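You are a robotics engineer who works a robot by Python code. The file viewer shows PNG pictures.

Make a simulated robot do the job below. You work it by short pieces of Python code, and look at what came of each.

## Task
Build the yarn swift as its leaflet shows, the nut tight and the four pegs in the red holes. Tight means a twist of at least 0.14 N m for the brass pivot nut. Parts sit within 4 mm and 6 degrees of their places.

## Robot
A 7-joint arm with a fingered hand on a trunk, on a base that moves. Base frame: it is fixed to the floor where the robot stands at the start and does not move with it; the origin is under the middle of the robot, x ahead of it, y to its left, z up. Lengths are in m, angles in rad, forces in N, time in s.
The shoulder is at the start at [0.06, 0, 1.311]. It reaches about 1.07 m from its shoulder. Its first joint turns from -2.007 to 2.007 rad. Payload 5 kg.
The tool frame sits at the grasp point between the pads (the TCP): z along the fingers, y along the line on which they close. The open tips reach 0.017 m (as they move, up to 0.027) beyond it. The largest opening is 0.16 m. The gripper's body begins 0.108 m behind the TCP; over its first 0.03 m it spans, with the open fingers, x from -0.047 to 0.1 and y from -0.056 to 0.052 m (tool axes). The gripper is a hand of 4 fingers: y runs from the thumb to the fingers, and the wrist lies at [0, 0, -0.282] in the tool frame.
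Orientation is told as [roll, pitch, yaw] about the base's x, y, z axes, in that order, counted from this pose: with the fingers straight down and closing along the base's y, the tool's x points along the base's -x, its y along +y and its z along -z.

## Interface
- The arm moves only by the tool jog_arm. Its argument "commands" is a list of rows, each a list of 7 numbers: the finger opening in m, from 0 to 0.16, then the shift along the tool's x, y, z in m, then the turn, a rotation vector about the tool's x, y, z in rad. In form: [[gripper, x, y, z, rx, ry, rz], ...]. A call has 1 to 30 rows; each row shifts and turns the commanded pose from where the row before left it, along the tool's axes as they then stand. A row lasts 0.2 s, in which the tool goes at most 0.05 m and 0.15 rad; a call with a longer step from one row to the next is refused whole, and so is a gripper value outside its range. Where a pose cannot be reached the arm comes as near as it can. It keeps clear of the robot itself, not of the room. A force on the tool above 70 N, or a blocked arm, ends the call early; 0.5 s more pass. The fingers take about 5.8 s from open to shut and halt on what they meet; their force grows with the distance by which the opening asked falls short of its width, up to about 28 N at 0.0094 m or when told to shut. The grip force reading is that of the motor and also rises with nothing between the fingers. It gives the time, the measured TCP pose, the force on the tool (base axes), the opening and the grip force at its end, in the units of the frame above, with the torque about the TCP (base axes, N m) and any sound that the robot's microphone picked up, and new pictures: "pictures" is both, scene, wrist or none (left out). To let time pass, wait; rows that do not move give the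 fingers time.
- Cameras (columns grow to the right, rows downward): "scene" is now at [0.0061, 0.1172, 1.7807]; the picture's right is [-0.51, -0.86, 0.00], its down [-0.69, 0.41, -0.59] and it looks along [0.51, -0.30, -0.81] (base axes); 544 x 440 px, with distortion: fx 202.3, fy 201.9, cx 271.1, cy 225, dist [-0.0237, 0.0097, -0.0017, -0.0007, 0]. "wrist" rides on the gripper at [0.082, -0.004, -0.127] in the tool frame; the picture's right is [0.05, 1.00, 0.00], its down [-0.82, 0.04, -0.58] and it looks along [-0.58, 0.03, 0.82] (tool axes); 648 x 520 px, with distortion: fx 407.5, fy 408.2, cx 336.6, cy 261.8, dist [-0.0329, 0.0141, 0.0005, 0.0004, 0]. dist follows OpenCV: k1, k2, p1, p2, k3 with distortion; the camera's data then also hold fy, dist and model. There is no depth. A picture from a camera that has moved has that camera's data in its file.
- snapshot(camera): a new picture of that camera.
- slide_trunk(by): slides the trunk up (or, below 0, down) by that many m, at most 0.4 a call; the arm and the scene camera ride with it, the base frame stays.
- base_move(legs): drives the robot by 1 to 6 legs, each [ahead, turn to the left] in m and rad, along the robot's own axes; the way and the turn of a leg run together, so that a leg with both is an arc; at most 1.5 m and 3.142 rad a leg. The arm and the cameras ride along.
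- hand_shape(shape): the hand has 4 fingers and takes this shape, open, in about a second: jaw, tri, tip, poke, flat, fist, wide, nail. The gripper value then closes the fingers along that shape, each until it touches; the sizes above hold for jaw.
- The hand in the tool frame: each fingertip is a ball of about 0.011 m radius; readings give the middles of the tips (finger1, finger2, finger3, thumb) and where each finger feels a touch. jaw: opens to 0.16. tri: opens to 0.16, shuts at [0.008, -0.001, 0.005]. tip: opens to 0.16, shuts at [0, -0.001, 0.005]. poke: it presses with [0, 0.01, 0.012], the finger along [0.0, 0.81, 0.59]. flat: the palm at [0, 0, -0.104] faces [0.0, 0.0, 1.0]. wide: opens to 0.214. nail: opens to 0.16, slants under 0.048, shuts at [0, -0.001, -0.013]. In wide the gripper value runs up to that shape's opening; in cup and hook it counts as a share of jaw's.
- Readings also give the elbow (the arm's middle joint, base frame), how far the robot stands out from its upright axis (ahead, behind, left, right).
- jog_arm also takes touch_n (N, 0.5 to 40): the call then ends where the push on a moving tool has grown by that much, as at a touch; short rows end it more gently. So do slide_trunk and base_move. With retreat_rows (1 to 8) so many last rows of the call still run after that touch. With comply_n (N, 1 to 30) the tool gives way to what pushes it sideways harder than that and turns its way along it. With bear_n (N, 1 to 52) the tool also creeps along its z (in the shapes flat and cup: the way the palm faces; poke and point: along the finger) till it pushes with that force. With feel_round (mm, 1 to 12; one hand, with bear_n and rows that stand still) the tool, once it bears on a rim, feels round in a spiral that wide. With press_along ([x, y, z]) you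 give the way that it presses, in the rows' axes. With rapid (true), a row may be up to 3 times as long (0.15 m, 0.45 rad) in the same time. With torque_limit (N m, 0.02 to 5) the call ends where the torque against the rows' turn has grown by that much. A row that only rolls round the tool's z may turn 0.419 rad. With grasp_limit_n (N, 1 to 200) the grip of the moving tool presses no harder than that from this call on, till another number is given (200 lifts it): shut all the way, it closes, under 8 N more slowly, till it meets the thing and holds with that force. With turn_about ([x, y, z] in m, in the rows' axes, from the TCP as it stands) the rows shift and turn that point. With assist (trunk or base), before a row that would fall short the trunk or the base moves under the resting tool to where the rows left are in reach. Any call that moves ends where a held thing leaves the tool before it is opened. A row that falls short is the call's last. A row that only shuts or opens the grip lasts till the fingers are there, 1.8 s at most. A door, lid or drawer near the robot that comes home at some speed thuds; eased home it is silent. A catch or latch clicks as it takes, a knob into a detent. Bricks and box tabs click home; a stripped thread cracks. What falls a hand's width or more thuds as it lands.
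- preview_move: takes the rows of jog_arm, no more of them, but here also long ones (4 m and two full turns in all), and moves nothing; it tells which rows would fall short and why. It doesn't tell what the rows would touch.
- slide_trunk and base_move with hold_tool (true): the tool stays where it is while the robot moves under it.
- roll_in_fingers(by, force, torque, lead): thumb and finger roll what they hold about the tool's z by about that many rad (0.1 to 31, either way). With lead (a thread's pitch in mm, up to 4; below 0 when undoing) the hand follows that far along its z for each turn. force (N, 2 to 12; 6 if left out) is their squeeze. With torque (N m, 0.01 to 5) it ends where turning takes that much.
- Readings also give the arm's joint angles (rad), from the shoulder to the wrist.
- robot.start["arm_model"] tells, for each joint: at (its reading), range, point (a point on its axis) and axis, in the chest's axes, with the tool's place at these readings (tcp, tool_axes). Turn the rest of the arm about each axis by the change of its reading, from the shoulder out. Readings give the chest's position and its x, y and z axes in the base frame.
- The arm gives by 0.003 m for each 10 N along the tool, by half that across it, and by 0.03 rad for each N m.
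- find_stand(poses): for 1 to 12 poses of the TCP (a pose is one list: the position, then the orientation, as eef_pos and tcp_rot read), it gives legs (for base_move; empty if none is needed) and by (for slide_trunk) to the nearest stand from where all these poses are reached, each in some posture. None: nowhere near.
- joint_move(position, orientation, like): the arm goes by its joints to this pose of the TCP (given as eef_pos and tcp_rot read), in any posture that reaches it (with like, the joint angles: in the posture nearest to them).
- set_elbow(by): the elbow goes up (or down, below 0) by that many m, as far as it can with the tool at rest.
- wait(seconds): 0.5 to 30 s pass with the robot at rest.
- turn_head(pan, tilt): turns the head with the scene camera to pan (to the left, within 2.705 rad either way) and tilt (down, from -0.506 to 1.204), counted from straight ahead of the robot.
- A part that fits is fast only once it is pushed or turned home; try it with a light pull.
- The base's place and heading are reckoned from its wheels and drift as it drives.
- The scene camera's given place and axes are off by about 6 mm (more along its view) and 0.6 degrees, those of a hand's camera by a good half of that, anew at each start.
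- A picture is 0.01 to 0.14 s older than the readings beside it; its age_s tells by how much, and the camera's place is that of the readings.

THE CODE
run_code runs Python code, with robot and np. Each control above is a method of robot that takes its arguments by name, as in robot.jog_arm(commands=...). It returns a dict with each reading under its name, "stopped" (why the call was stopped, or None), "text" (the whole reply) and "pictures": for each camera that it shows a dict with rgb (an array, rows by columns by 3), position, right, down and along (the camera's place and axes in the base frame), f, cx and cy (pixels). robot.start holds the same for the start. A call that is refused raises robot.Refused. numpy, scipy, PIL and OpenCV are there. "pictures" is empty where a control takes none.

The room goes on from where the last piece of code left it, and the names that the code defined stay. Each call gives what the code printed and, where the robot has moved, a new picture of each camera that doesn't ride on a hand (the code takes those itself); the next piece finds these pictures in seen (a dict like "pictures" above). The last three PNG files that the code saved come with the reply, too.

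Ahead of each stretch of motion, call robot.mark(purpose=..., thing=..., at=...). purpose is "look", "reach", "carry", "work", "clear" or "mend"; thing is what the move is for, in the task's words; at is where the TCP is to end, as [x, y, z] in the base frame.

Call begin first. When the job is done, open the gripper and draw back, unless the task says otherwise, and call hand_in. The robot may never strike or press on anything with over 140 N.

Request:
begin()

```text
The code runs in /workdir/runs/start0.
time: 0.0
eef_pos: [0.2585, -0.4287, 1.0811]
tcp_rot: [0.0, 0.001, -0.001]
ft_force: [-0.2, -0.2, -0.3]
moment: [0.04, 0.03, -0.02]
opening: 0.1601
grasp_force: 0.1
shape: jaw
fingertips: [[0.0307, 0.0895, 0.0068], [-0.0002, 0.0902, 0.0069], [-0.0305, 0.0904, 0.0078], [-0.0006, -0.0928, 0.0041]]
joint angles: [0.129, 1.691, -1.772, 2.044, 0.77, 2.267, 1.735]
elbow: [0.4368, -0.0862, 1.2754]
trunk travel left (down, up): [-0.92, 0.07]
robot x, y, heading: [0.0015, 0.0013, 0.001]
stands out: [0.516, 0.302, 0.345, 0.536]
chest position: [0.0001, 0.0003, 1.3112]
chest axes: [[1.0, 0.0, -0.0001], [0.0, 1.0, 0.0001], [0.0001, -0.0001, 1.0]]
head pan, tilt: [-0.536, 0.937]
at 0 s; pictures: scene
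```

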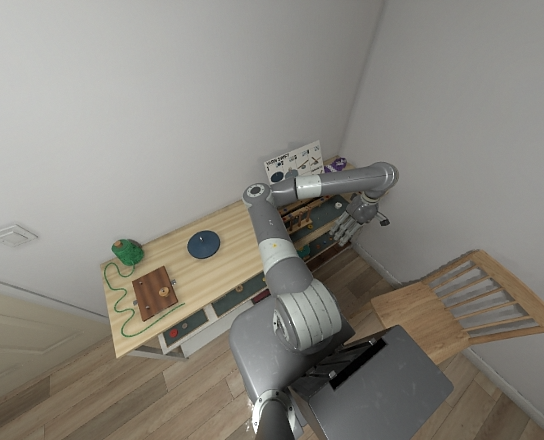

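```python
from PIL import Image
import cv2, json
print(robot.start.keys())
for k,v in robot.start.items():
    if k not in('pictures',): print(k, v)
print(robot.start['pictures'].keys())
p=robot.start['pictures']['scene']
print({k:v for k,v in p.items() if k!='rgb'})
def save(rgb,name,box=None,s=2):
    im=Image.fromarray(np.asarray(rgb).astype(np.uint8))
    if box: im=im.crop(box)
    im=im.resize((int(im.width*s),int(im.height*s)),Image.BICUBIC)
    im.save(name)
save(p['rgb'],'a.png',(80,120,400,380),4)
w=robot.snapshot(camera='wrist')
print(w.keys())
save(w['pictures']['wrist']['rgb'],'b.png',None,1.5)
print({k:v for k,v in w['pictures']['wrist'].items() if k!='rgb'})
```

```text
dict_keys(['stopped', 'text', 'time', 'eef_pos', 'tcp_rot', 'ft_force', 'moment', 'opening', 'grasp_force', 'shape', 'fingertips', 'joint angles', 'elbow', 'trunk travel left (down, up)', 'robot x, y, heading', 'stands out', 'chest position', 'chest axes', 'head pan, tilt', 'pictures', 'arm_model'])
stopped None
text time: 0.0
eef_pos: [0.2585, -0.4287, 1.0811]
tcp_rot: [0.0, 0.001, -0.001]
ft_force: [-0.2, -0.2, -0.3]
moment: [0.04, 0.03, -0.02]
opening: 0.1601
grasp_force: 0.1
shape: jaw
fingertips: [[0.0307, 0.0895, 0.0068], [-0.0002, 0.0902, 0.0069], [-0.0305, 0.0904, 0.0078], [-0.0006, -0.0928, 0.0041]]
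joint angles: [0.129, 1.691, -1.772, 2.044, 0.77, 2.267, 1.735]
elbow: [0.4368, -0.0862, 1.2754]
trunk travel left (down, up): [-0.92, 0.07]
robot x, y, heading: [0.0015, 0.0013, 0.001]
stands out: [0.516, 0.302, 0.345, 0.536]
chest position: [0.0001, 0.0003, 1.3112]
chest axes: [[1.0, 0.0, -0.0001], [0.0, 1.0, 0.0001], [0.0001, -0.0001, 1.0]]
head pan, tilt: [-0.536, 0.937]
time 0.0
eef_pos [0.2585, -0.4287, 1.0811]
tcp_rot [0.0, 0.001, -0.001]
ft_force [-0.2, -0.2, -0.3]
moment [0.04, 0.03, -0.02]
opening 0.1601
grasp_force 0.1
shape jaw
fingertips [[0.0307, 0.0895, 0.0068], [-0.0002, 0.0902, 0.0069], [-0.0305, 0.0904, 0.0078], [-0.0006, -0.0928, 0.0041]]
joint angles [0.129, 1.691, -1.772, 2.044, 0.77, 2.267, 1.735]
elbow [0.4368, -0.0862, 1.2754]
trunk travel left (down, up) [-0.92, 0.07]
robot x, y, heading [0.0015, 0.0013, 0.001]
stands out [0.516, 0.302, 0.345, 0.536]
chest position [0.0001, 0.0003, 1.3112]
chest axes [[1.0, 0.0, -0.0001], [0.0, 1.0, 0.0001], [0.0001, -0.0001, 1.0]]
head pan, tilt [-0.536, 0.937]
arm_model {'at': [0.12863, 1.69105, -1.77116, 2.04465, 0.76917, 2.26648, 1.73416], 'range': [[-1.95477, 1.95477], [-0.31416, 2.70526], [-2.56563, 2.56563], [0.03491, 2.56563], [-2.86234, 2.86234], [-2.86234, 2.86234], [-3.00197, 3.00197]], 'point': [[0.0599, 0.0001, -0.0999], [0.0599, 0.0001, 0.0001], [0.1742, -0.0147, -0.0138], [0.4368, -0.0878, -0.0385], [0.4017, -0.2117, -0.0101], [0.2573, -0.428, 0.0515], [0.2573, -0.4281, -0.0185]], 'axis': [[0.0001, -0.0001, -1.0], [0.1283, 0.9917, -0.0001], [0.9846, -0.1274, -0.1199], [-0.1421, -0.1824, -0.9729], [-0.5401, -0.8094, 0.2306], [0.1411, -0.8545, -0.4999], [0.0, -0.0003, -1.0]], 'slides': [False, False, False, False, False, False, False], 'tcp': [0.2573, -0.4281, -0.2302], 'tool_axes': [[-1.0, -0.0003,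 0.0], [-0.0003, 1.0, -0.0003], [0.0, -0.0003, -1.0]]}
dict_keys(['scene', 'wrist'])
{'position': array([0.0061, 0.1172, 1.7807]), 'right': array([-0.5104, -0.8599,  0.    ]), 'down': array([-0.6934,  0.4115, -0.5915]), 'along': array([ 0.5087, -0.3019, -0.8063]), 'f': 202.3, 'cx': 271.1, 'cy': 225.0, 'fy': 201.9, 'dist': array([-0.0237,  0.0097, -0.0017, -0.0007,  0.    ]), 'model': 'radial', 'age_s': 0.037}
dict_keys(['stopped', 'text', 'taken', 'pictures'])
{'position': array([ 0.1758, -0.4323,  1.2075]), 'right': array([-5.160e-02,  9.987e-01,  7.000e-04]), 'down': array([0.815 , 0.0417, 0.578 ]), 'along': array([ 0.5771,  0.0304, -0.816 ]), 'f': 407.5, 'cx': 336.6, 'cy': 261.8, 'fy': 408.2, 'dist': array([-0.0329,  0.0141,  0.0005,  0.0004,  0.    ]), 'model': 'radial', 'age_s': 0.036}
at 0 s; pictures: a.png, b.png
```

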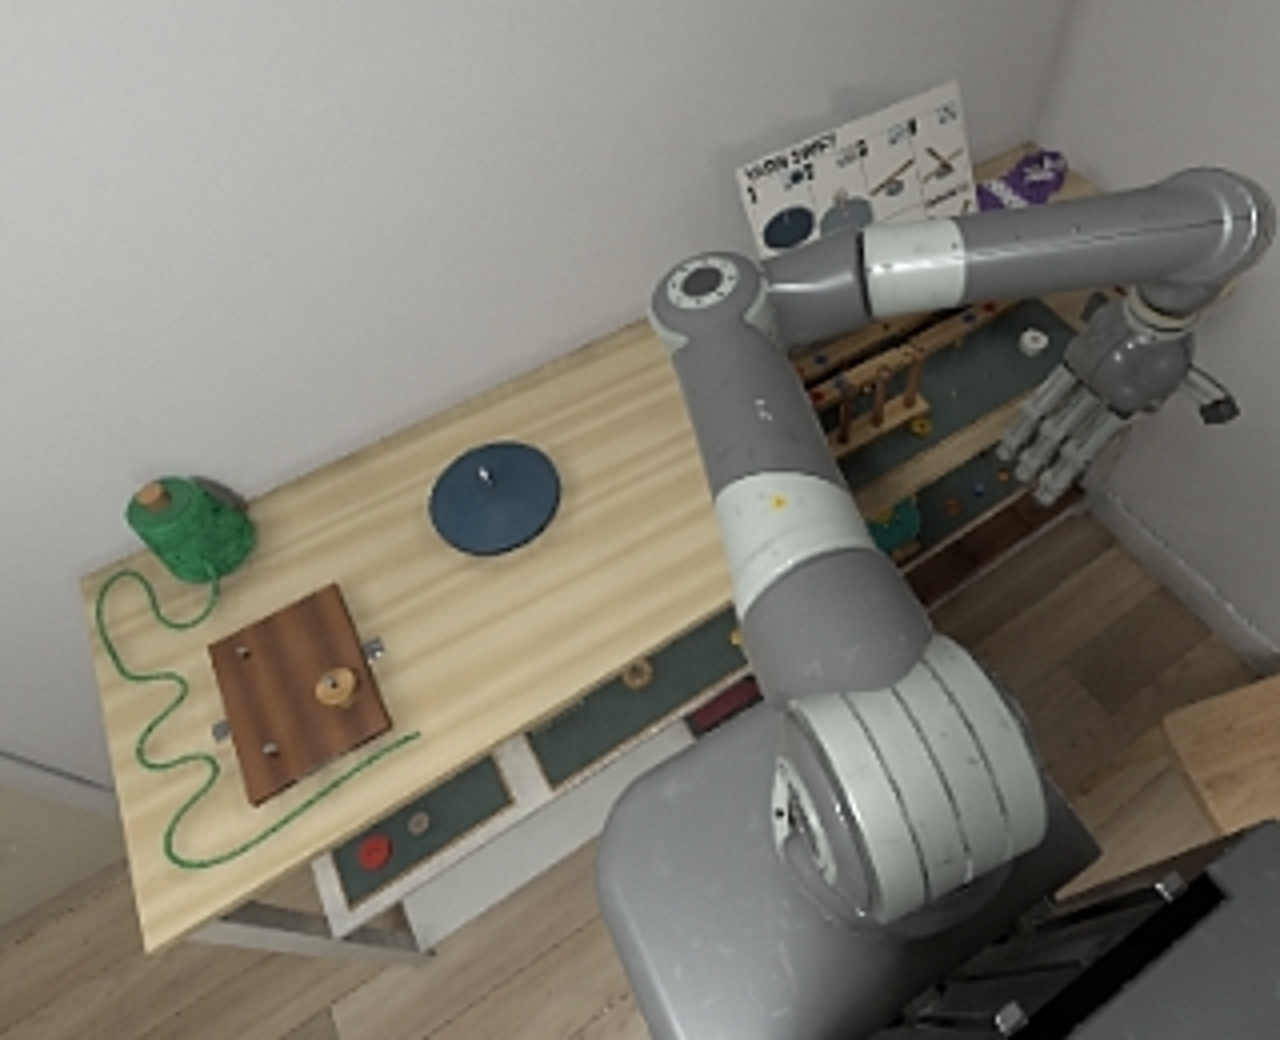

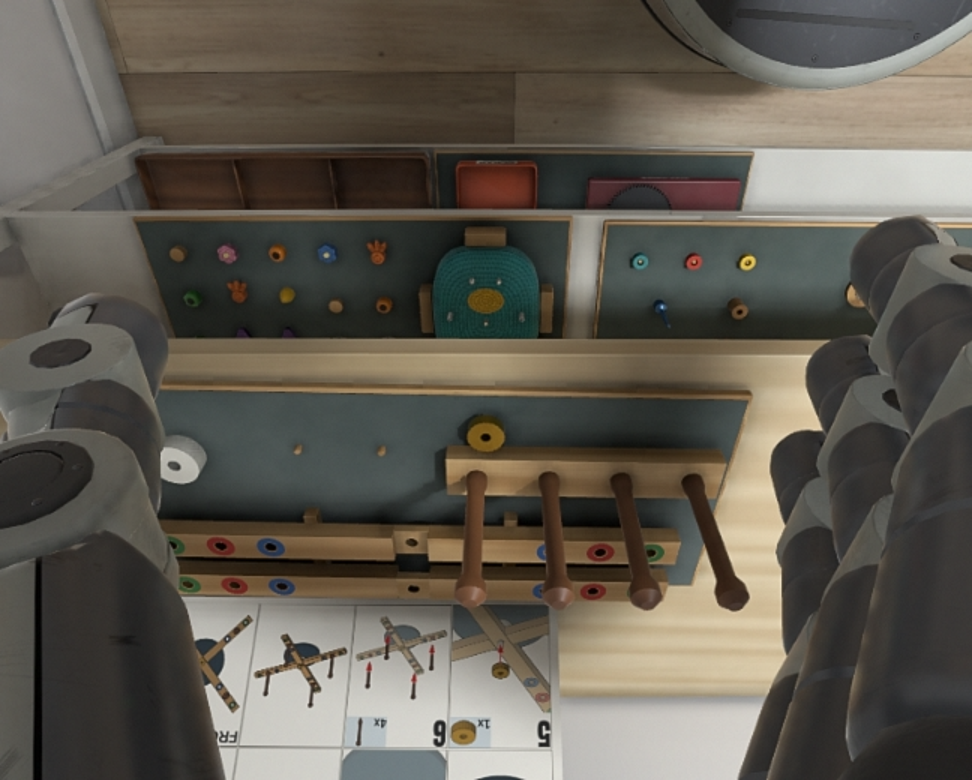

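```python
from scipy.spatial.transform import Rotation as Rot
np.set_printoptions(precision=4,suppress=True)
def Kmat(p): return np.array([[p['f'],0,p['cx']],[0,p['fy'],p['cy']],[0,0,1.]])
def Rcam(p): return np.array([p['right'],p['down'],p['along']]).T
def ray(p,u,v):
    x=cv2.undistortPoints(np.array([[[u,v]]],float),Kmat(p),np.array(p['dist'],float))[0,0]
    d=Rcam(p)@np.array([x[0],x[1],1.]); return np.array(p['position']),d/np.linalg.norm(d)
def onz(p,u,v,z):
    o,d=ray(p,u,v); return o+d*(z-o[2])/d[2]
def proj(p,P):
    P=np.atleast_2d(np.array(P,float)); Pc=(P-np.array(p['position']))@Rcam(p)
    uv,_=cv2.projectPoints(Pc,np.zeros(3),np.zeros(3),Kmat(p),np.array(p['dist'],float)); return uv[:,0].squeeze()
def tri(obs):
    A=np.zeros((3,3));b=np.zeros(3)
    for p,u,v in obs:
        o,d=ray(p,u,v);M=np.eye(3)-np.outer(d,d);A+=M;b+=M@o
    X=np.linalg.solve(A,b)
    return X,[np.round(proj(p,X)-[u,v],1) for p,u,v in obs]
from PIL import ImageDraw
def zoom(p,name,box=None,s=4,flip=False,grid=20,pts=None,gain=1.0):
    rgb=np.clip(np.asarray(p['rgb']).astype(float)*gain,0,255).astype(np.uint8)
    im=Image.fromarray(rgb)
    if box is None: box=(0,0,im.width,im.height)
    box=tuple(int(b) for b in box)
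    im=im.crop(box); W,H=int(im.width*s),int(im.height*s); im=im.resize((W,H),Image.BICUBIC)
    if flip: im=im.rotate(180)
    def m(u,v):
        x=(u+.5-box[0])*s;y=(v+.5-box[1])*s
        return (W-x,H-y) if flip else (x,y)
    d=ImageDraw.Draw(im)
    if grid:
        for u in range((box[0]//grid+1)*grid,box[2],grid):
            x,_=m(u,0); d.line([(x,0),(x,8)],fill=(255,255,0)); d.text((x+2,8),str(u),fill=(255,255,0)); d.line([(x,H-8),(x,H)],fill=(255,255,0))
        for v in range((box[1]//grid+1)*grid,box[3],grid):
            _,y=m(0,v); d.line([(0,y),(8,y)],fill=(255,255,0)); d.text((10,y-5),str(v),fill=(255,255,0)); d.line([(W-8,y),(W,y)],fill=(255,255,0))
    if pts is not None:
        for u,v in np.atleast_2d(pts):
            x,y=m(u,v); d.ellipse([x-1.5,y-1.5,x+1.5,y+1.5],fill=(255,0,255))
    im.save(name)
S0=robot.start['pictures']['scene']; W0=w['pictures']['wrist']
zoom(W0,'a.png',(90,230,520,520),3,flip=True)
zoom(S0,'b.png',(250,130,370,250),9,grid=10)
```

```text
at 0 s; pictures: a.png, b.png
```

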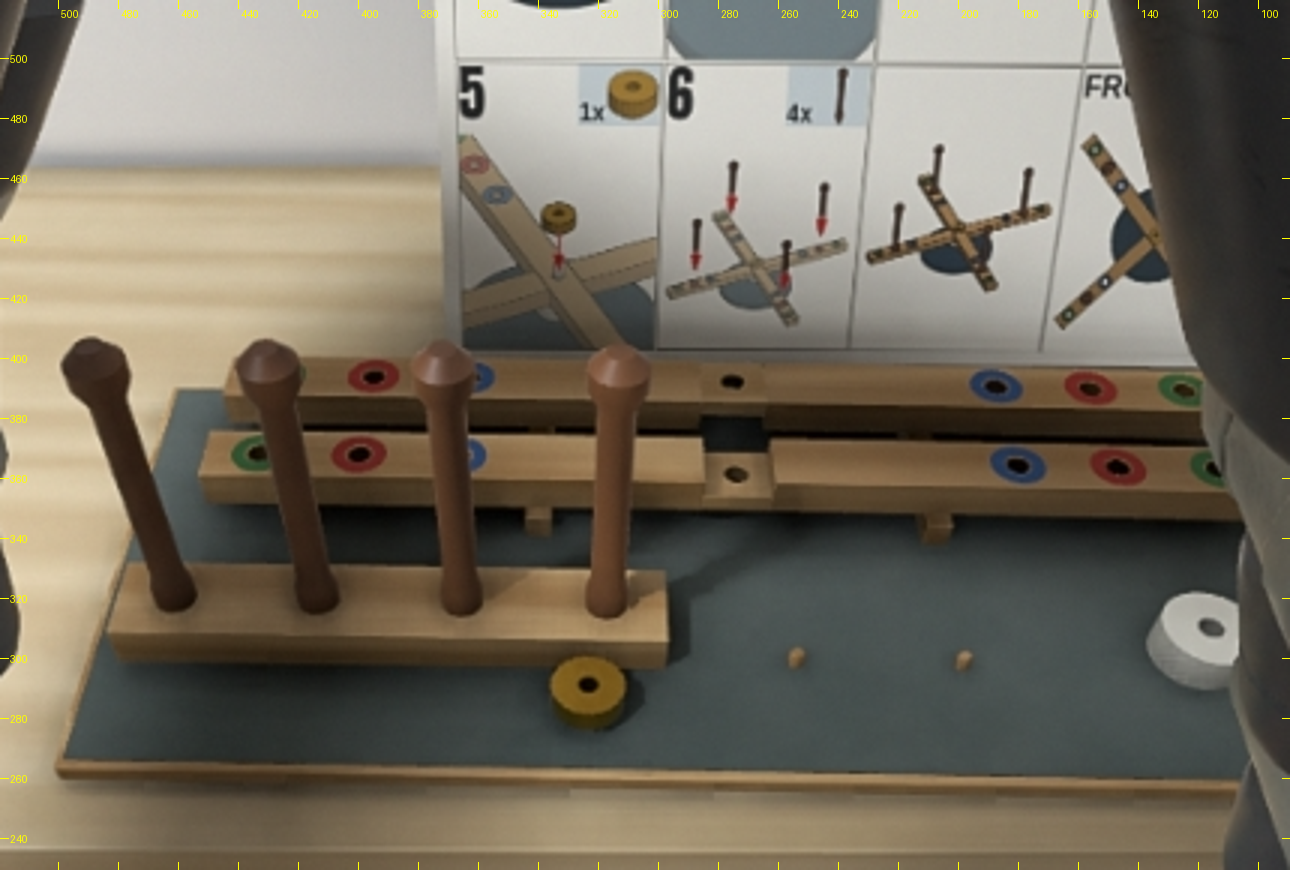

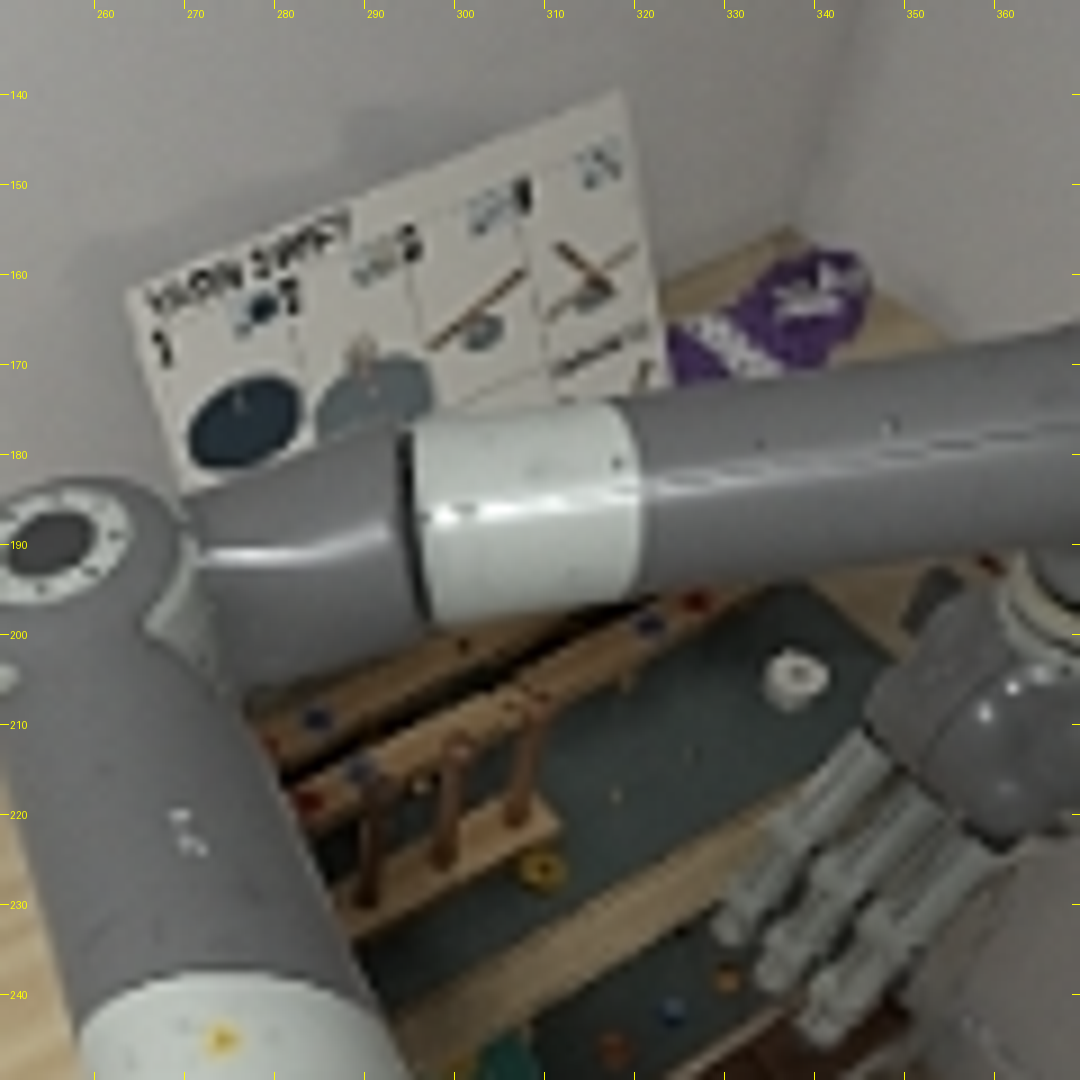

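```python
pairs={'spacer':((338.3,204.3),(116,310.5)),'nut':((310,226),(323.5,291.5)),'pin1':((318,218),(254,301)),'pin2':((326,213),(198.5,300)),
'redR_near':((326.8,196.5),(147,364)),'blueR_near':((321.8,199),(180,364.5)),'redL_near':((283.8,218.6),(400,368)),'ctr_far':((301.2,201.2),(275.5,392.3)),'peg4top':((309,206.5),(313.3,399)),'peg3top':((300.5,212),(372,401))}
for k,(a,b) in pairs.items(): print(k,*tri([(S0,*a),(W0,*b)]))
zoom(S0,'a.png',(170,210,240,280),12,grid=10)
zoom(S0,'b.png',(320,130,430,260),8,grid=10)
```

```text
spacer [ 0.5291 -0.688   0.8309] [array([ 0.1, -0.2]), array([ 1. , -0.8])]
nut [ 0.4861 -0.4311  0.8291] [array([-0. , -0.3]), array([ 0.5, -1.1])]
pin1 [ 0.5164 -0.5178  0.816 ] [array([ 0. , -0.3]), array([ 0.8, -1.3])]
pin2 [ 0.5262 -0.5913  0.8077] [array([ 0. , -0.3]), array([ 0.8, -1. ])]
redR_near [ 0.6134 -0.6627  0.8414] [array([ 0.2, -0.4]), array([ 1.8, -1.4])]
blueR_near [ 0.6114 -0.6186  0.8425] [array([ 0.1, -0.3]), array([ 1.1, -1. ])]
redL_near [ 0.602  -0.3237  0.8425] [array([ 0. , -0.3]), array([ 0.7, -1.3])]
ctr_far [ 0.6616 -0.4927  0.844 ] [array([ 0.1, -0.2]), array([ 0.6, -0.8])]
peg4top [ 0.534  -0.4378  0.9473] [array([-0.,  0.]), array([-0.1,  0.1])]
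peg3top [ 0.5274 -0.3762  0.9492] [array([ 0.1, -0.5]), array([ 1.5, -2.4])]
at 0 s; pictures: a.png, b.png
```

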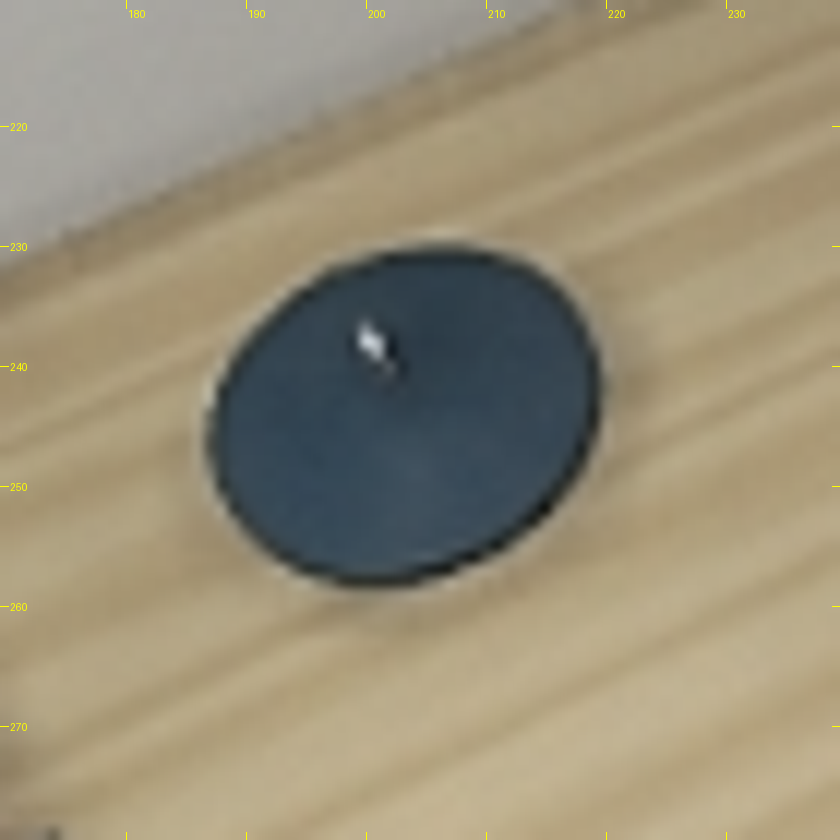

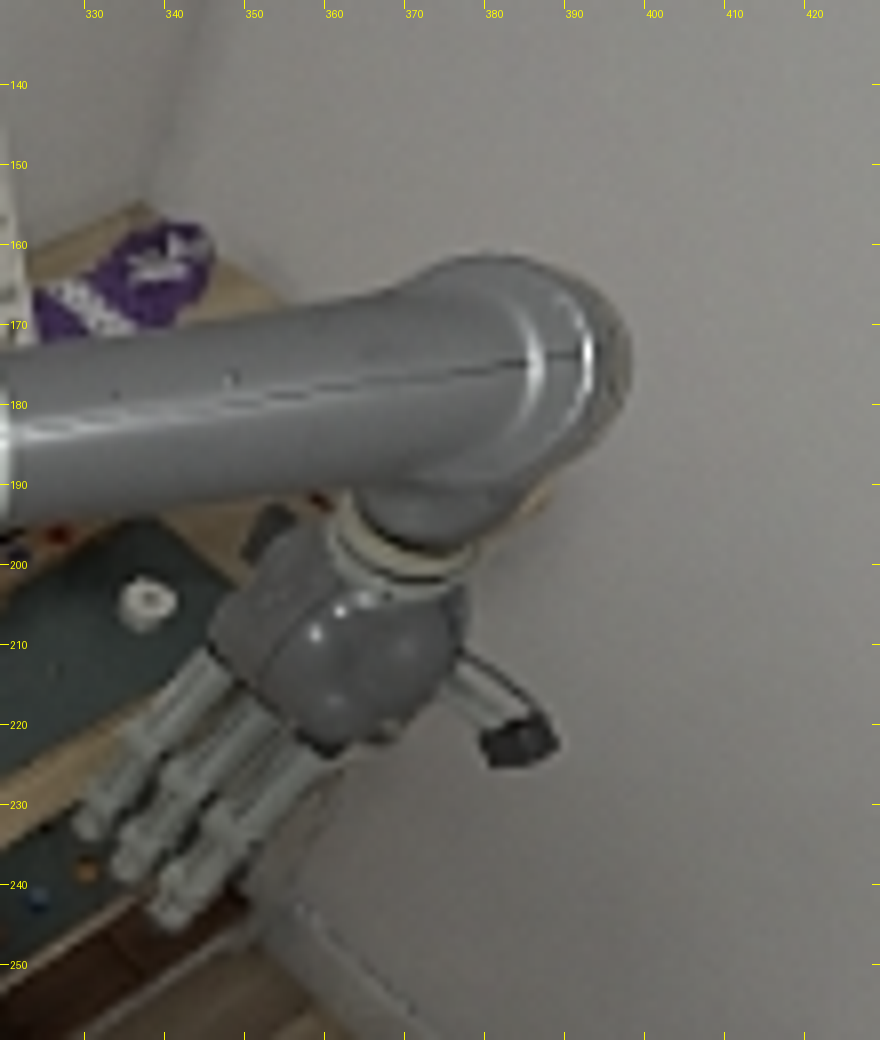

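```python
for k,uv in {'backR':(337,154.5),'frontR':(389,192),'backL':(100,264),'frontL':(116.5,358),'disc':(203,243.5),'discL':(186.8,246),'discR':(219.5,242),'discfar':(205,229.7),'discnear':(201,258.5),'board':(163,266),'board2':(178,302),'leafR':(324,176)}.items(): print(k,onz(S0,*uv,0.80), onz(S0,*uv,0.82))
print(onz(S0,200,236.5,0.87))
for k,uv in {'trayFL':(500,263),'trayBL':(461,390),'armNL':(451,368),'armFL':(443,392),'rackR':(297,320),'rackL':(480,320),'leafBL':(372,402),'tableBack':(420,464),'tableFront':(420,236)}.items(): print(k,onz(W0,*uv,0.805),onz(W0,*uv,0.842))
print(robot.find_stand(poses=[[0.53,-0.69,0.83,0,0,0],[0.6,0.15,0.85,0,0,0],[0.66,-0.49,0.84,0,0,1.57],[0.6,0.15,0.85,0,0,1.57],[0.6,0.33,0.93,0,0,0]]))
```

```text
backR [ 0.9629 -1.0736  0.8   ] [ 0.9434 -1.0493  0.82  ]
frontR [ 0.4521 -1.0923  0.8   ] [ 0.443  -1.0676  0.82  ]
backL [0.8658 0.6643 0.8   ] [0.8482 0.6531 0.82  ]
frontL [0.3642 0.6396 0.8   ] [0.3569 0.629  0.82  ]
disc [0.7092 0.147  0.8   ] [0.6948 0.1464 0.82  ]
discL [0.7397 0.231  0.8   ] [0.7248 0.2287 0.82  ]
discR [0.671  0.0628 0.8   ] [0.6574 0.0639 0.82  ]
discfar [0.7946 0.1044 0.8   ] [0.7785 0.1046 0.82  ]
discnear [0.6244 0.1883 0.8   ] [0.6118 0.1868 0.82  ]
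board [0.6838 0.3761 0.8   ] [0.67   0.3708 0.82  ]
board2 [0.4598 0.3593 0.8   ] [0.4505 0.3543 0.82  ]
leafR [ 0.8105 -0.8115  0.8   ] [ 0.7941 -0.7926  0.82  ]
[0.7093 0.1439 0.87  ]
trayFL [ 0.452  -0.2183  0.805 ] [ 0.4266 -0.238   0.842 ]
trayBL [ 0.696  -0.2099  0.805 ] [ 0.6482 -0.2303  0.842 ]
armNL [ 0.6452 -0.2369  0.805 ] [ 0.6021 -0.2549  0.842 ]
armFL [ 0.7021 -0.2372  0.805 ] [ 0.6538 -0.2551  0.842 ]
rackR [ 0.559  -0.4657  0.805 ] [ 0.5238 -0.4626  0.842 ]
rackL [ 0.5467 -0.2186  0.805 ] [ 0.5126 -0.2383  0.842 ]
leafBL [ 0.7328 -0.3463  0.805 ] [ 0.6816 -0.3542  0.842 ]
tableBack [ 0.9185 -0.2361  0.805 ] [ 0.8502 -0.2541  0.842 ]
tableFront [ 0.4189 -0.3226  0.805 ] [ 0.3966 -0.3326  0.842 ]
{'stopped': None, 'text': 'legs: [[0.0, -1.107], [0.1677, 0.0], [0.0, 1.107]]\nby: -0.1', 'legs': [[0.0, -1.107], [0.1677, 0.0], [0.0, 1.107]], 'by': -0.1, 'pictures': {}}
at 0 s; pictures: scene
```

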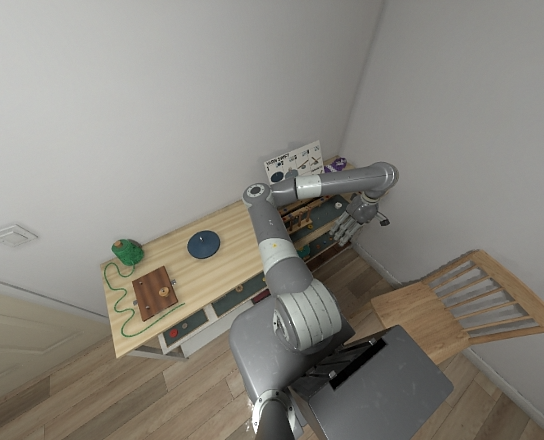

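```python
zoom(W0,'a.png',(0,0,648,270),2,flip=True)
zoom(S0,'b.png',(150,220,370,380),5.5,grid=10)
AM=robot.start['arm_model']
def fk(q,allpts=False):
    T=np.eye(4);pts=[]
    for i in range(7):
        p=np.array(AM['point'][i]);a=np.array(AM['axis'][i]);a=a/np.linalg.norm(a)
        pts.append(T[:3,:3]@p+T[:3,3])
        R=Rot.from_rotvec(a*(q[i]-AM['at'][i])).as_matrix();M=np.eye(4);M[:3,:3]=R;M[:3,3]=p-R@p
        T=T@M
    P=T[:3,:3]@np.array(AM['tcp'])+T[:3,3];R=T[:3,:3]@np.array(AM['tool_axes']).T
    return (P,R,np.array(pts)) if allpts else (P,R)
for e in (0.035,0.2,0.4,0.6,0.8,1.0,1.3):
    q=list(AM['at']);q[3]=e;P,R,pts=fk(q,True);print(e,np.linalg.norm(pts[5]-pts[1]))
for z in (0.05,0.15,0.25,0.3,0.35):
    print(z,[ (np.round(np.linalg.norm(onz(W0,u,v,z)[:2]),3)) for u,v in ((445,15),(480,42),(540,58),(600,47),(640,24))])
for v in (98,141,226,236):
    o,d=ray(W0,330,v);print(v,[ (x,round((o+d*(x-o[0])/d[0])[2],3)) for x in (0.38,0.40,0.42,0.44,0.46)])
```

```text
0.035 0.7812356118492075
0.2 0.7839735389853081
0.4 0.780143967500771
0.6 0.7685199387184706
0.8 0.7492176185137749
1.0 0.7224299096947671
1.3 0.6688186906754541
0.05 [np.float64(0.289), np.float64(0.299), np.float64(0.337), np.float64(0.38), np.float64(0.402)]
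0.15 [np.float64(0.298), np.float64(0.298), np.float64(0.313), np.float64(0.336), np.float64(0.347)]
0.25 [np.float64(0.309), np.float64(0.3), np.float64(0.296), np.float64(0.298), np.float64(0.296)]
0.3 [np.float64(0.315), np.float64(0.303), np.float64(0.289), np.float64(0.282), np.float64(0.273)]
0.35 [np.float64(0.321), np.float64(0.306), np.float64(0.285), np.float64(0.268), np.float64(0.253)]
98 [(0.38, np.float64(0.347)), (0.4, np.float64(0.263)), (0.42, np.float64(0.179)), (0.44, np.float64(0.094)), (0.46, np.float64(0.01))]
141 [(0.38, np.float64(0.607)), (0.4, np.float64(0.548)), (0.42, np.float64(0.49)), (0.44, np.float64(0.431)), (0.46, np.float64(0.372))]
226 [(0.38, np.float64(0.858)), (0.4, np.float64(0.824)), (0.42, np.float64(0.79)), (0.44, np.float64(0.755)), (0.46, np.float64(0.721))]
236 [(0.38, np.float64(0.877)), (0.4, np.float64(0.844)), (0.42, np.float64(0.812)), (0.44, np.float64(0.78)), (0.46, np.float64(0.747))]
at 0 s; pictures: a.png, b.png
```

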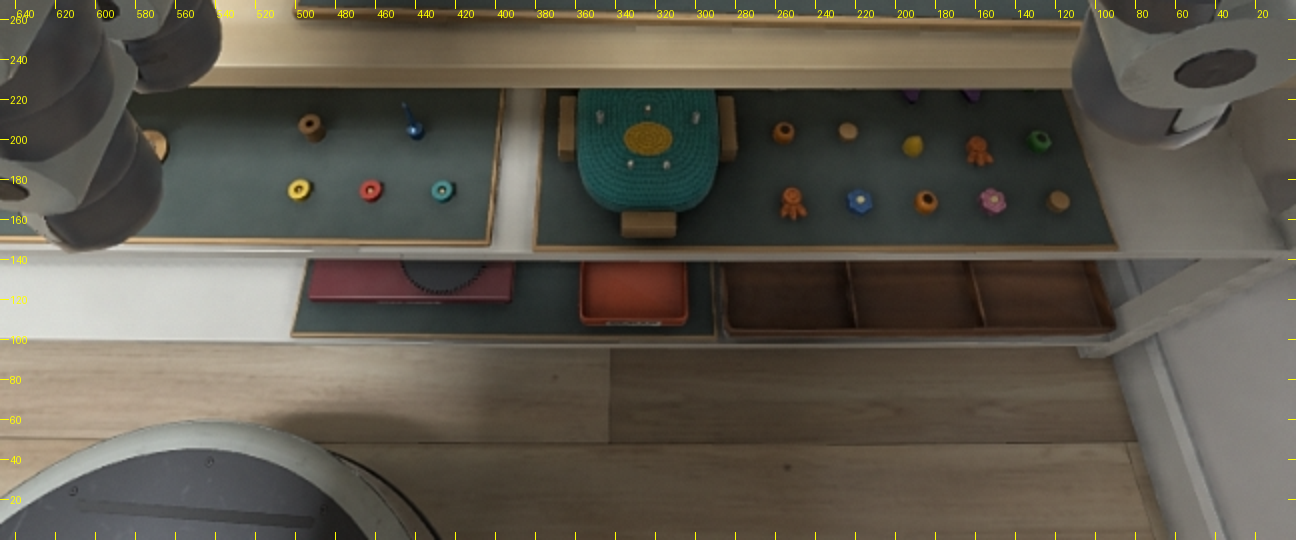

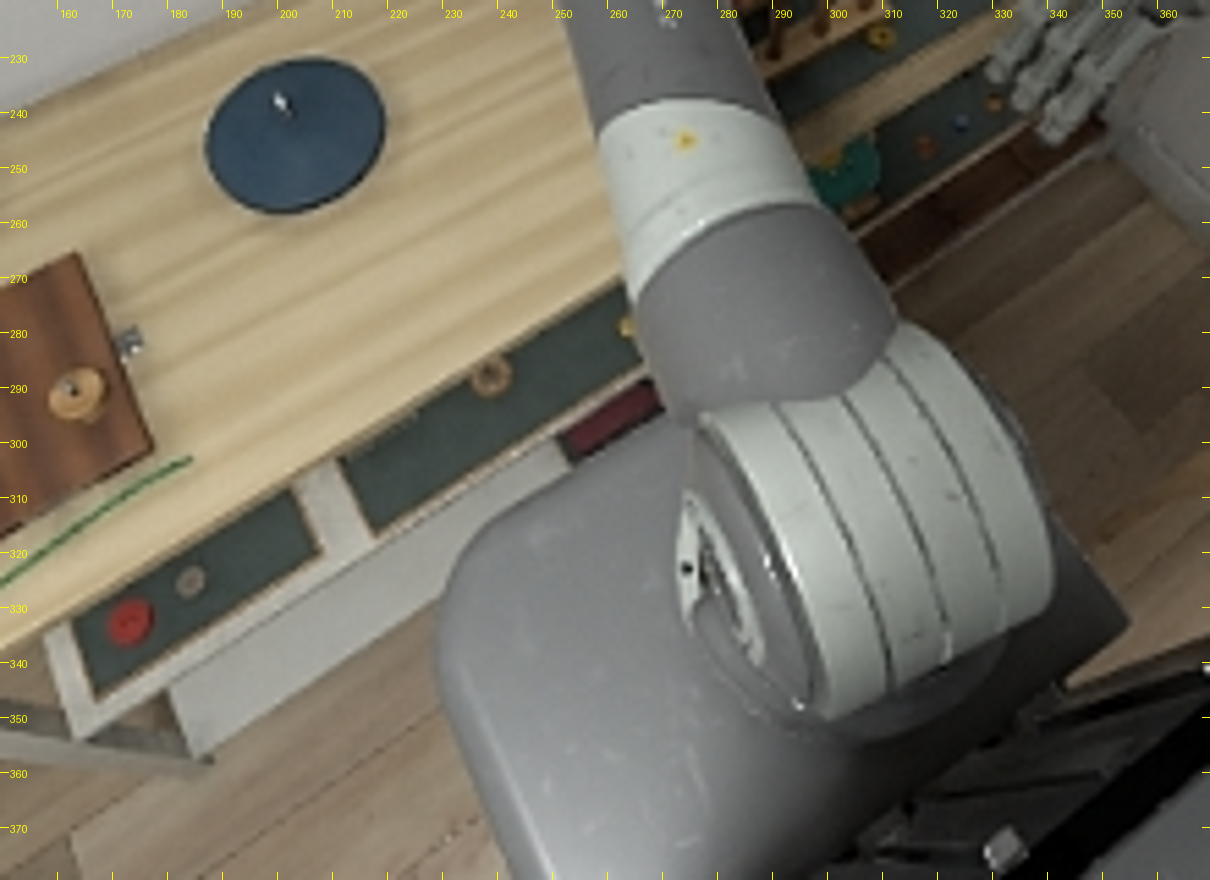

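```python
zoom(S0,'a.png',(0,270,200,440),5.5,grid=10)
for uv in ((30,437),(75,398),(120,360),(187,358)): print(uv,onz(S0,*uv,0.0))
for uv in ((170,232),(215,210),(240,199.5),(145,244)): print(uv,onz(S0,*uv,0.80))
for uv in ((150,337),(200,308.5),(262,271.5)): print(uv,onz(S0,*uv,0.80))
print(robot.find_stand(poses=[[0.53,-0.69,0.83,0,0,0],[0.705,0.146,0.85,0,0,0],[0.66,-0.55,0.84,0,0,1.57],[0.82,0.27,0.96,0,0,0],[0.82,0.27,1.02,0,0,0]]))
```

```text
(30, 437) [ 0.4856  1.5557 -0.    ]
(75, 398) [0.552  1.3307 0.    ]
(120, 360) [0.6296 1.045  0.    ]
(187, 358) [0.3914 0.6133 0.    ]
(170, 232) [0.884  0.2882 0.8   ]
(215, 210) [ 0.909  -0.0034  0.8   ]
(240, 199.5) [ 0.9105 -0.1799  0.8   ]
(145, 244) [0.8732 0.4322 0.8   ]
(150, 337) [0.3741 0.5052 0.8   ]
(200, 308.5) [0.3787 0.2792 0.8   ]
(262, 271.5) [ 0.3926 -0.0577  0.8   ]
{'stopped': None, 'text': 'legs: None\nby: None', 'legs': None, 'by': None, 'pictures': {}}
at 0 s; pictures: scene, a.png
```

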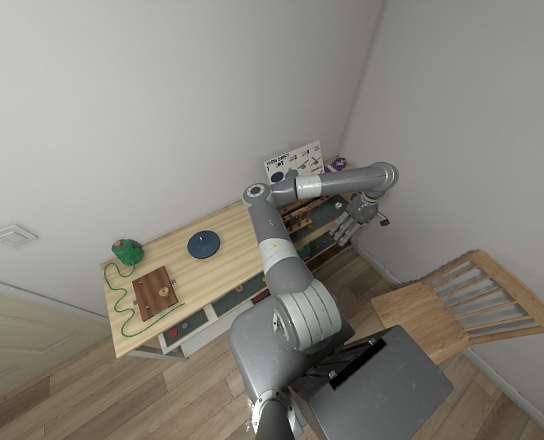

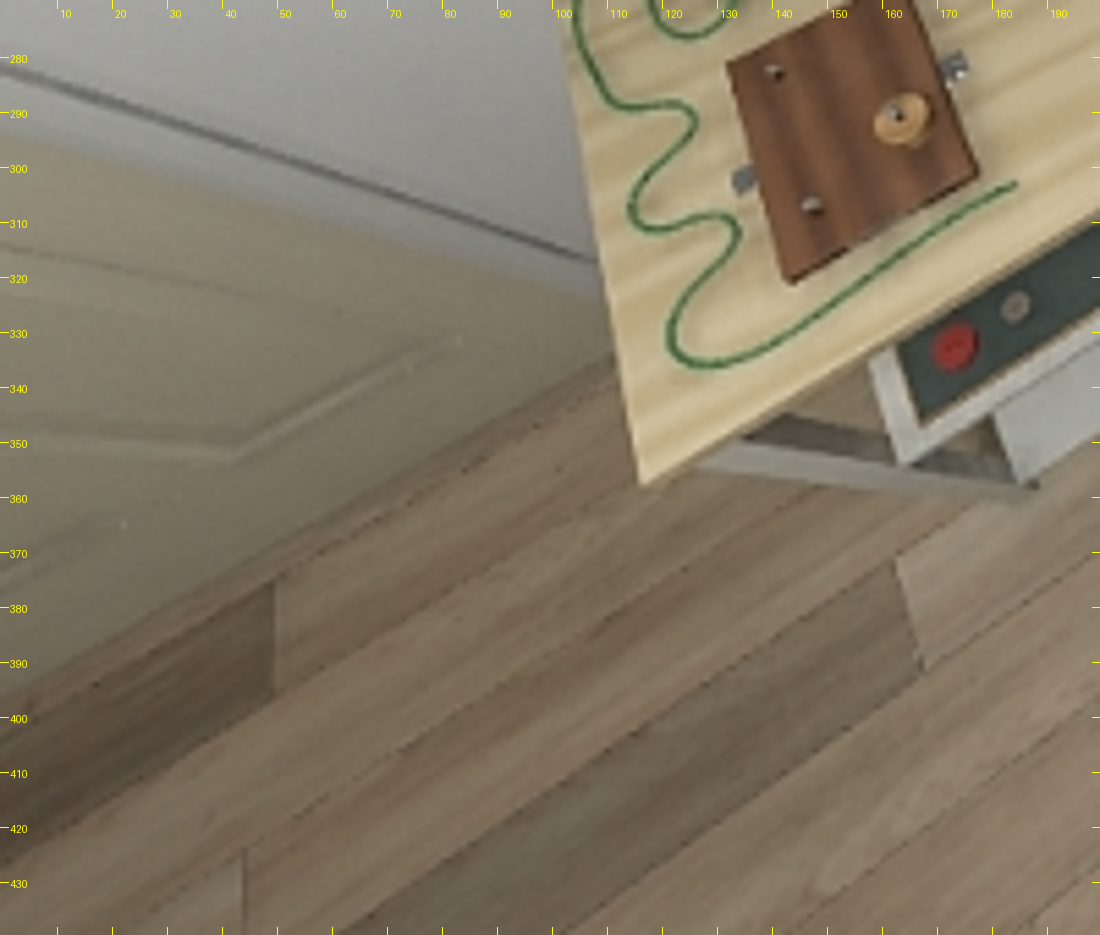

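```python
for uv in ((2,396),(50,368.5),(110,334)): print(uv,onz(S0,*uv,0.0))
for ps in ([[0.53,-0.69,0.83,0,0,0]],[[0.53,-0.69,0.83,0,0,0],[0.705,0.146,0.85,0,0,0]],[[0.82,0.27,0.96,0,0,0],[0.82,0.27,1.02,0,0,0]],[[0.82,0.27,0.96,0,0,0],[0.66,-0.55,0.84,0,0,1.57]],[[0.82,0.27,0.96,0,0,0],[0.66,-0.43,0.84,0,0,1.57]],[[0.53,-0.69,0.83,0,0,0],[0.80,0.27,0.96,0,0,0]]):
    print(ps,robot.find_stand(poses=ps)['text'])
```

```text
(2, 396) [0.8171 1.7359 0.    ]
(50, 368.5) [0.8313 1.483  0.    ]
(110, 334) [ 0.8557  1.0907 -0.    ]
[[0.53, -0.69, 0.83, 0, 0, 0]] legs: [[0.0, -1.25], [0.2372, 0.0], [0.0, 1.25]]
by: -0.1
[[0.53, -0.69, 0.83, 0, 0, 0], [0.705, 0.146, 0.85, 0, 0, 0]] legs: [[0.0, -1.107], [0.1677, 0.0], [0.0, 1.107]]
by: -0.2
[[0.82, 0.27, 0.96, 0, 0, 0], [0.82, 0.27, 1.02, 0, 0, 0]] legs: [[0.0, 1.25], [0.2372, 0.0], [0.0, -1.25]]
by: 0.0
[[0.82, 0.27, 0.96, 0, 0, 0], [0.66, -0.55, 0.84, 0, 0, 1.57]] legs: None
by: None
[[0.82, 0.27, 0.96, 0, 0, 0], [0.66, -0.43, 0.84, 0, 0, 1.57]] legs: [[0.075, 0.0]]
by: -0.1
[[0.53, -0.69, 0.83, 0, 0, 0], [0.8, 0.27, 0.96, 0, 0, 0]] legs: None
by: None
at 0 s; pictures: scene
```

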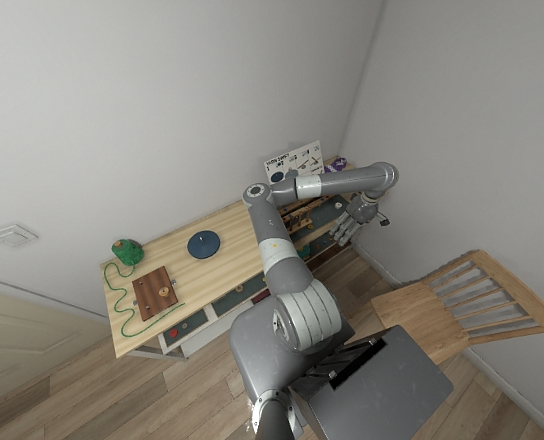

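```python
R0=np.diag([-1.,1,-1])
def Rof(rpy): return Rot.from_euler('xyz',rpy).as_matrix()@R0
def rpyof(R): return Rot.from_matrix(R@R0.T).as_euler('xyz')
last=robot.start
P=np.array(last['eef_pos']);R=Rof(last['tcp_rot'])
def rows_from(P,R,poses,g):
    rows=[]
    for i,(Pn,Rn) in enumerate(poses):
        gg=g[i] if hasattr(g,'__len__') else g
        rows.append([float(gg)]+[float(x) for x in R.T@(np.array(Pn)-P)]+[float(x) for x in Rot.from_matrix(R.T@Rn).as_rotvec()]);P,R=np.array(Pn),Rn
    return rows
for d in (0.72,0.74,0.75,0.76,0.77,0.78):
    a=-0.5
    T=np.array([0.06+d*np.cos(a),d*np.sin(a),1.311-0.282])
    r=robot.preview_move(commands=rows_from(P,R,[(T,R)],0.16));print(d,r['text'])
print(r.keys())
```

```text
0.72 every row is in reach
fingertips at the last pose, as now bent (base frame): [[0.661, -0.254, 1.022], [0.691, -0.254, 1.022], [0.721, -0.254, 1.022], [0.691, -0.436, 1.025]]
0.74 every row is in reach
fingertips at the last pose, as now bent (base frame): [[0.678, -0.264, 1.022], [0.708, -0.264, 1.022], [0.738, -0.264, 1.022], [0.708, -0.446, 1.025]]
0.75 would fall short: row 1 (row 1: joint 7 at its end (1 is at the shoulder); short by 0.006 m and 0.0 rad; another posture of the arm reaches the last pose; with assist the robot looks for a place from which the rows are in reach)
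fingertips at the last pose, as now bent (base frame): [[0.687, -0.268, 1.022], [0.717, -0.268, 1.022], [0.747, -0.268, 1.022], [0.717, -0.45, 1.025]]
0.76 would fall short: row 1 (row 1: joint 7 at its end (1 is at the shoulder); short by 0.017 m and 0.0 rad; another posture of the arm reaches the last pose; with assist the robot looks for a place from which the rows are in reach)
fingertips at the last pose, as now bent (base frame): [[0.696, -0.273, 1.022], [0.726, -0.273, 1.022], [0.756, -0.273, 1.022], [0.726, -0.455, 1.025]]
0.77 would fall short: row 1 (row 1: joint 3, 7 at its end (1 is at the shoulder); short by 0.026 m and 0.0 rad; another posture of the arm reaches the last pose; with assist the robot looks for a place from which the rows are in reach)
fingertips at the last pose, as now bent (base frame): [[0.705, -0.278, 1.022], [0.735, -0.278, 1.022], [0.765, -0.278, 1.022], [0.735, -0.46, 1.025]]
0.78 would fall short: row 1 (row 1: joint 3, 7 at its end (1 is at the shoulder); short by 0.037 m and 0.0 rad; another posture of the arm reaches the last pose; with assist the robot looks for a place from which the rows are in reach)
fingertips at the last pose, as now bent (base frame): [[0.713, -0.283, 1.022], [0.743, -0.283, 1.022], [0.773, -0.283, 1.022], [0.743, -0.465, 1.025]]
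dict_keys(['stopped', 'text', 'would fall short', 'fingertips at the last pose, as now bent (base frame)', 'pictures'])
at 0 s; pictures: scene
```

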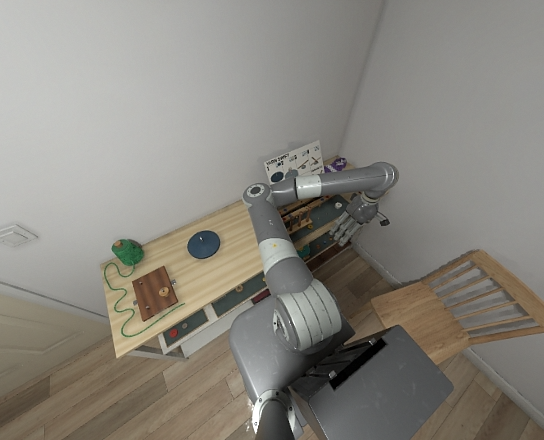

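```python
from scipy.optimize import least_squares
RNG=np.array(AM['range'])
def ik(Pc,Rc,q0,ez=-0.03,bounds=False):
    def f(q):
        P,R,pts=fk(q,True)
        return np.r_[(P-Pc)*10,Rot.from_matrix(R@Rc.T).as_rotvec(),(pts[3][2]-ez)*0.3]
    s=least_squares(f,q0); P,R,pts=fk(s.x,True)
    return s.x,np.linalg.norm(P-Pc),pts[3]
def tochest(P,R,base,zc):
    Rb=Rot.from_euler('z',base[2]).as_matrix()
    return Rb.T@(np.array(P)-[base[0],base[1],zc]),Rb.T@R
def follow(poses,base,zc,ez,q=None):
    q=np.array(AM['at']) if q is None else q
    for name,P,rpy in poses:
        Pc,Rc=tochest(P,Rof(rpy),base,zc);P0,Ra=fk(q)
        rv=Rot.from_matrix(Rc@Ra.T).as_rotvec()
        for t in np.linspace(0,1,7)[1:]:
            q,e,el=ik(P0+(Pc-P0)*t,Rot.from_rotvec(rv*t).as_matrix()@Ra,q,ez)
        print(name,np.round(q,2),round(e,4),np.round(el,2))
ps=[('spacer',[0.53,-0.688,0.83],[0,0,0]),('disc',[0.705,0.146,0.85],[0,0,0]),('armN',[0.61,-0.49,0.84],[0,0,1.6]),('place45',[0.705,0.146,0.86],[0,0,0.83]),('armN',[0.61,-0.49,0.84],[0,0,1.6]),('place135',[0.705,0.146,0.86],[0,0,2.4]),('nut',[0.486,-0.43,0.83],[0,0,0]),('peg',[0.53,-0.3,0.94],[0,0,0]),('far',[0.82,0.27,0.96],[0,0,0.5])]
for ez in (-0.1,0,0.1):
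    print('ez',ez);follow(ps,(0.08,-0.06,0),1.17,ez)
```

```text
ez -0.1
spacer [ 0.64  1.88 -2.09  0.86  1.41  2.15  2.6 ] 0.0 [ 0.34 -0.25 -0.1 ]
disc [-1.14  1.85 -1.76  1.59  1.08  2.19  3.54] 0.0 [ 0.25  0.32 -0.1 ]
armN [ 0.03  1.85 -1.78  1.44  1.14  2.15  0.95] 0.0 [ 0.43 -0.05 -0.1 ]
place45 [-1.13  1.85 -1.78  1.59  1.06  2.23  2.69] 0.0 [ 0.25  0.32 -0.1 ]
armN [ 0.03  1.85 -1.78  1.44  1.14  2.15  0.95] 0.0 [ 0.43 -0.05 -0.1 ]
place135 [-1.13  1.85 -1.78  1.59  1.06  2.23  1.12] 0.0 [ 0.25  0.32 -0.1 ]
nut [-0.16  1.84 -1.61  1.93  1.09  2.1   2.25] 0.0 [ 0.44  0.02 -0.1 ]
peg [-0.43  1.86 -1.88  2.09  0.61  2.61  2.06] 0.0 [ 0.42  0.12 -0.1 ]
far [-0.45  1.84 -3.14  0.71  1.16  3.57  2.68] 0.0001 [ 0.41  0.17 -0.06]
ez 0
spacer [ 0.59  1.55 -1.33  0.86  0.88  1.68  2.77] 0.0 [ 0.36 -0.25  0.  ]
disc [-1.15  1.56 -1.47  1.59  1.01  1.77  3.72] 0.0 [ 0.25  0.34 -0.  ]
armN [ 0.02  1.56 -1.44  1.44  1.01  1.74  1.12] 0.0 [ 0.45 -0.05  0.  ]
place45 [-1.15  1.56 -1.5   1.59  1.    1.81  2.87] 0.0 [ 0.25  0.34 -0.  ]
armN [ 0.02  1.56 -1.44  1.44  1.01  1.74  1.12] 0.0 [ 0.45 -0.05 -0.  ]
place135 [-1.15  1.56 -1.5   1.59  1.    1.81  1.3 ] 0.0 [ 0.25  0.34 -0.  ]
nut [-0.15  1.56 -1.42  1.93  1.09  1.71  2.41] 0.0 [0.45 0.02 0.  ]
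peg [-0.5   1.58 -1.71  2.09  0.8   2.1   2.41] 0.0 [ 0.42  0.15 -0.  ]
far [-0.78  1.61 -1.95  0.71  1.09  2.24  3.53] 0.0 [ 0.36  0.25 -0.  ]
ez 0.1
spacer [ 1.02  1.22  0.    0.86 -0.35  1.25  3.35] 0.0 [ 0.26 -0.32  0.1 ]
disc [ 0.38  1.27  1.17  1.59 -1.65  1.4   5.41] 0.0 [ 0.42 -0.1   0.1 ]
armN [ 1.36  1.26  1.07  1.44 -1.54  1.35  2.64] 0.0 [ 0.17 -0.36  0.1 ]
place45 [ 0.39  1.27  1.2   1.59 -1.67  1.43  4.56] 0.0 [ 0.42 -0.11  0.1 ]
armN [ 1.36  1.26  1.07  1.44 -1.54  1.35  2.64] 0.0 [ 0.17 -0.36  0.1 ]
place135 [ 0.39  1.27  1.2   1.59 -1.67  1.43  2.99] 0.0 [ 0.42 -0.11  0.1 ]
nut [ 1.71  1.27  1.21  1.93 -1.78  1.34  4.46] 0.0 [ 0.04 -0.38  0.1 ]
peg [ 1.62  1.31  1.55  2.09 -1.87  1.71  4.64] 0.0 [ 0.08 -0.38  0.1 ]
far [-0.17  1.25  0.91  0.71 -1.38  1.72  4.4 ] 0.0 [0.42 0.1  0.1 ]
at 0 s; pictures: none, as the robot has not moved
```

```python
for (d,a,dz) in ((0.74,-1.0,-0.08),(0.76,-1.0,-0.08),(0.75,0.45,0.0),(0.765,0.45,0.0),(0.775,0.45,0.0),(0.76,0.45,0.05),(0.76,0.45,0.1)):
    T=np.array([0.06+d*np.cos(a),d*np.sin(a),1.311-0.282+dz])
    r=robot.preview_move(commands=rows_from(P,R,[(T,Rof([0,0,1.6]))],0.16));print(d,a,dz,r['text'].split('\n')[0])
```

```text
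0.74 -1.0 -0.08 every row is in reach
0.76 -1.0 -0.08 every row is in reach
0.75 0.45 0.0 every row is in reach
0.765 0.45 0.0 every row is in reach
0.775 0.45 0.0 every row is in reach
0.76 0.45 0.05 every row is in reach
0.76 0.45 0.1 every row is in reach
at 0 s; pictures: scene
```

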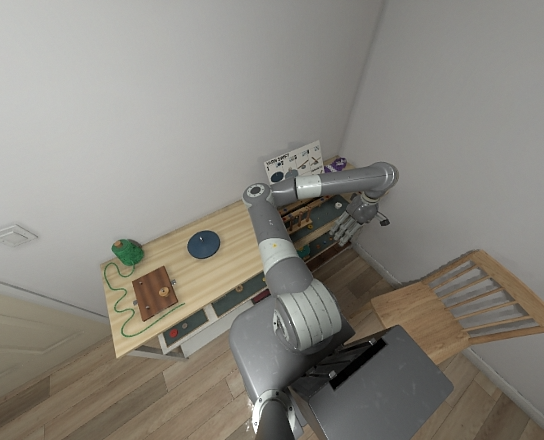

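```python
def show(r):
    global last
    last=r
    print({k:r[k] for k in r if k not in('pictures','text','stands out','chest axes','head pan, tilt','trunk travel left (down, up)')})
def wshot(): return robot.snapshot(camera='wrist')['pictures']['wrist']
def sshot(): return robot.snapshot(camera='scene')['pictures']['scene']
robot.mark(purpose='reach',thing='spacer of the yarn swift',at=[0.34,-0.49,1.08])
r=robot.base_move(legs=[[0,-0.66],[0.1,0],[0,0.66]]);show(r)
S1=r['pictures']['scene'];W1=wshot()
zoom(W1,'a.png',(90,200,560,520),2.8,flip=True)
```

```text
{'stopped': None, 'time': 4.7, 'eef_pos': [0.3301, -0.494, 1.0795], 'tcp_rot': [0.0, 0.0, -0.011], 'ft_force': [0.1, 0.0, 0.0], 'moment': [0.02, 0.02, -0.01], 'opening': 0.1601, 'grasp_force': 0.0, 'shape': 'jaw', 'fingertips': [[0.0307, 0.0895, 0.0068], [-0.0002, 0.0902, 0.0069], [-0.0305, 0.0904, 0.0078], [-0.0006, -0.0928, 0.0041]], 'joint angles': [0.127, 1.691, -1.772, 2.044, 0.77, 2.265, 1.737], 'elbow': [0.5122, -0.1528, 1.2726], 'robot x, y, heading': [0.0803, -0.0639, -0.012], 'chest position': [0.0771, -0.0622, 1.3114]}
at 5 s; pictures: scene, a.png
```

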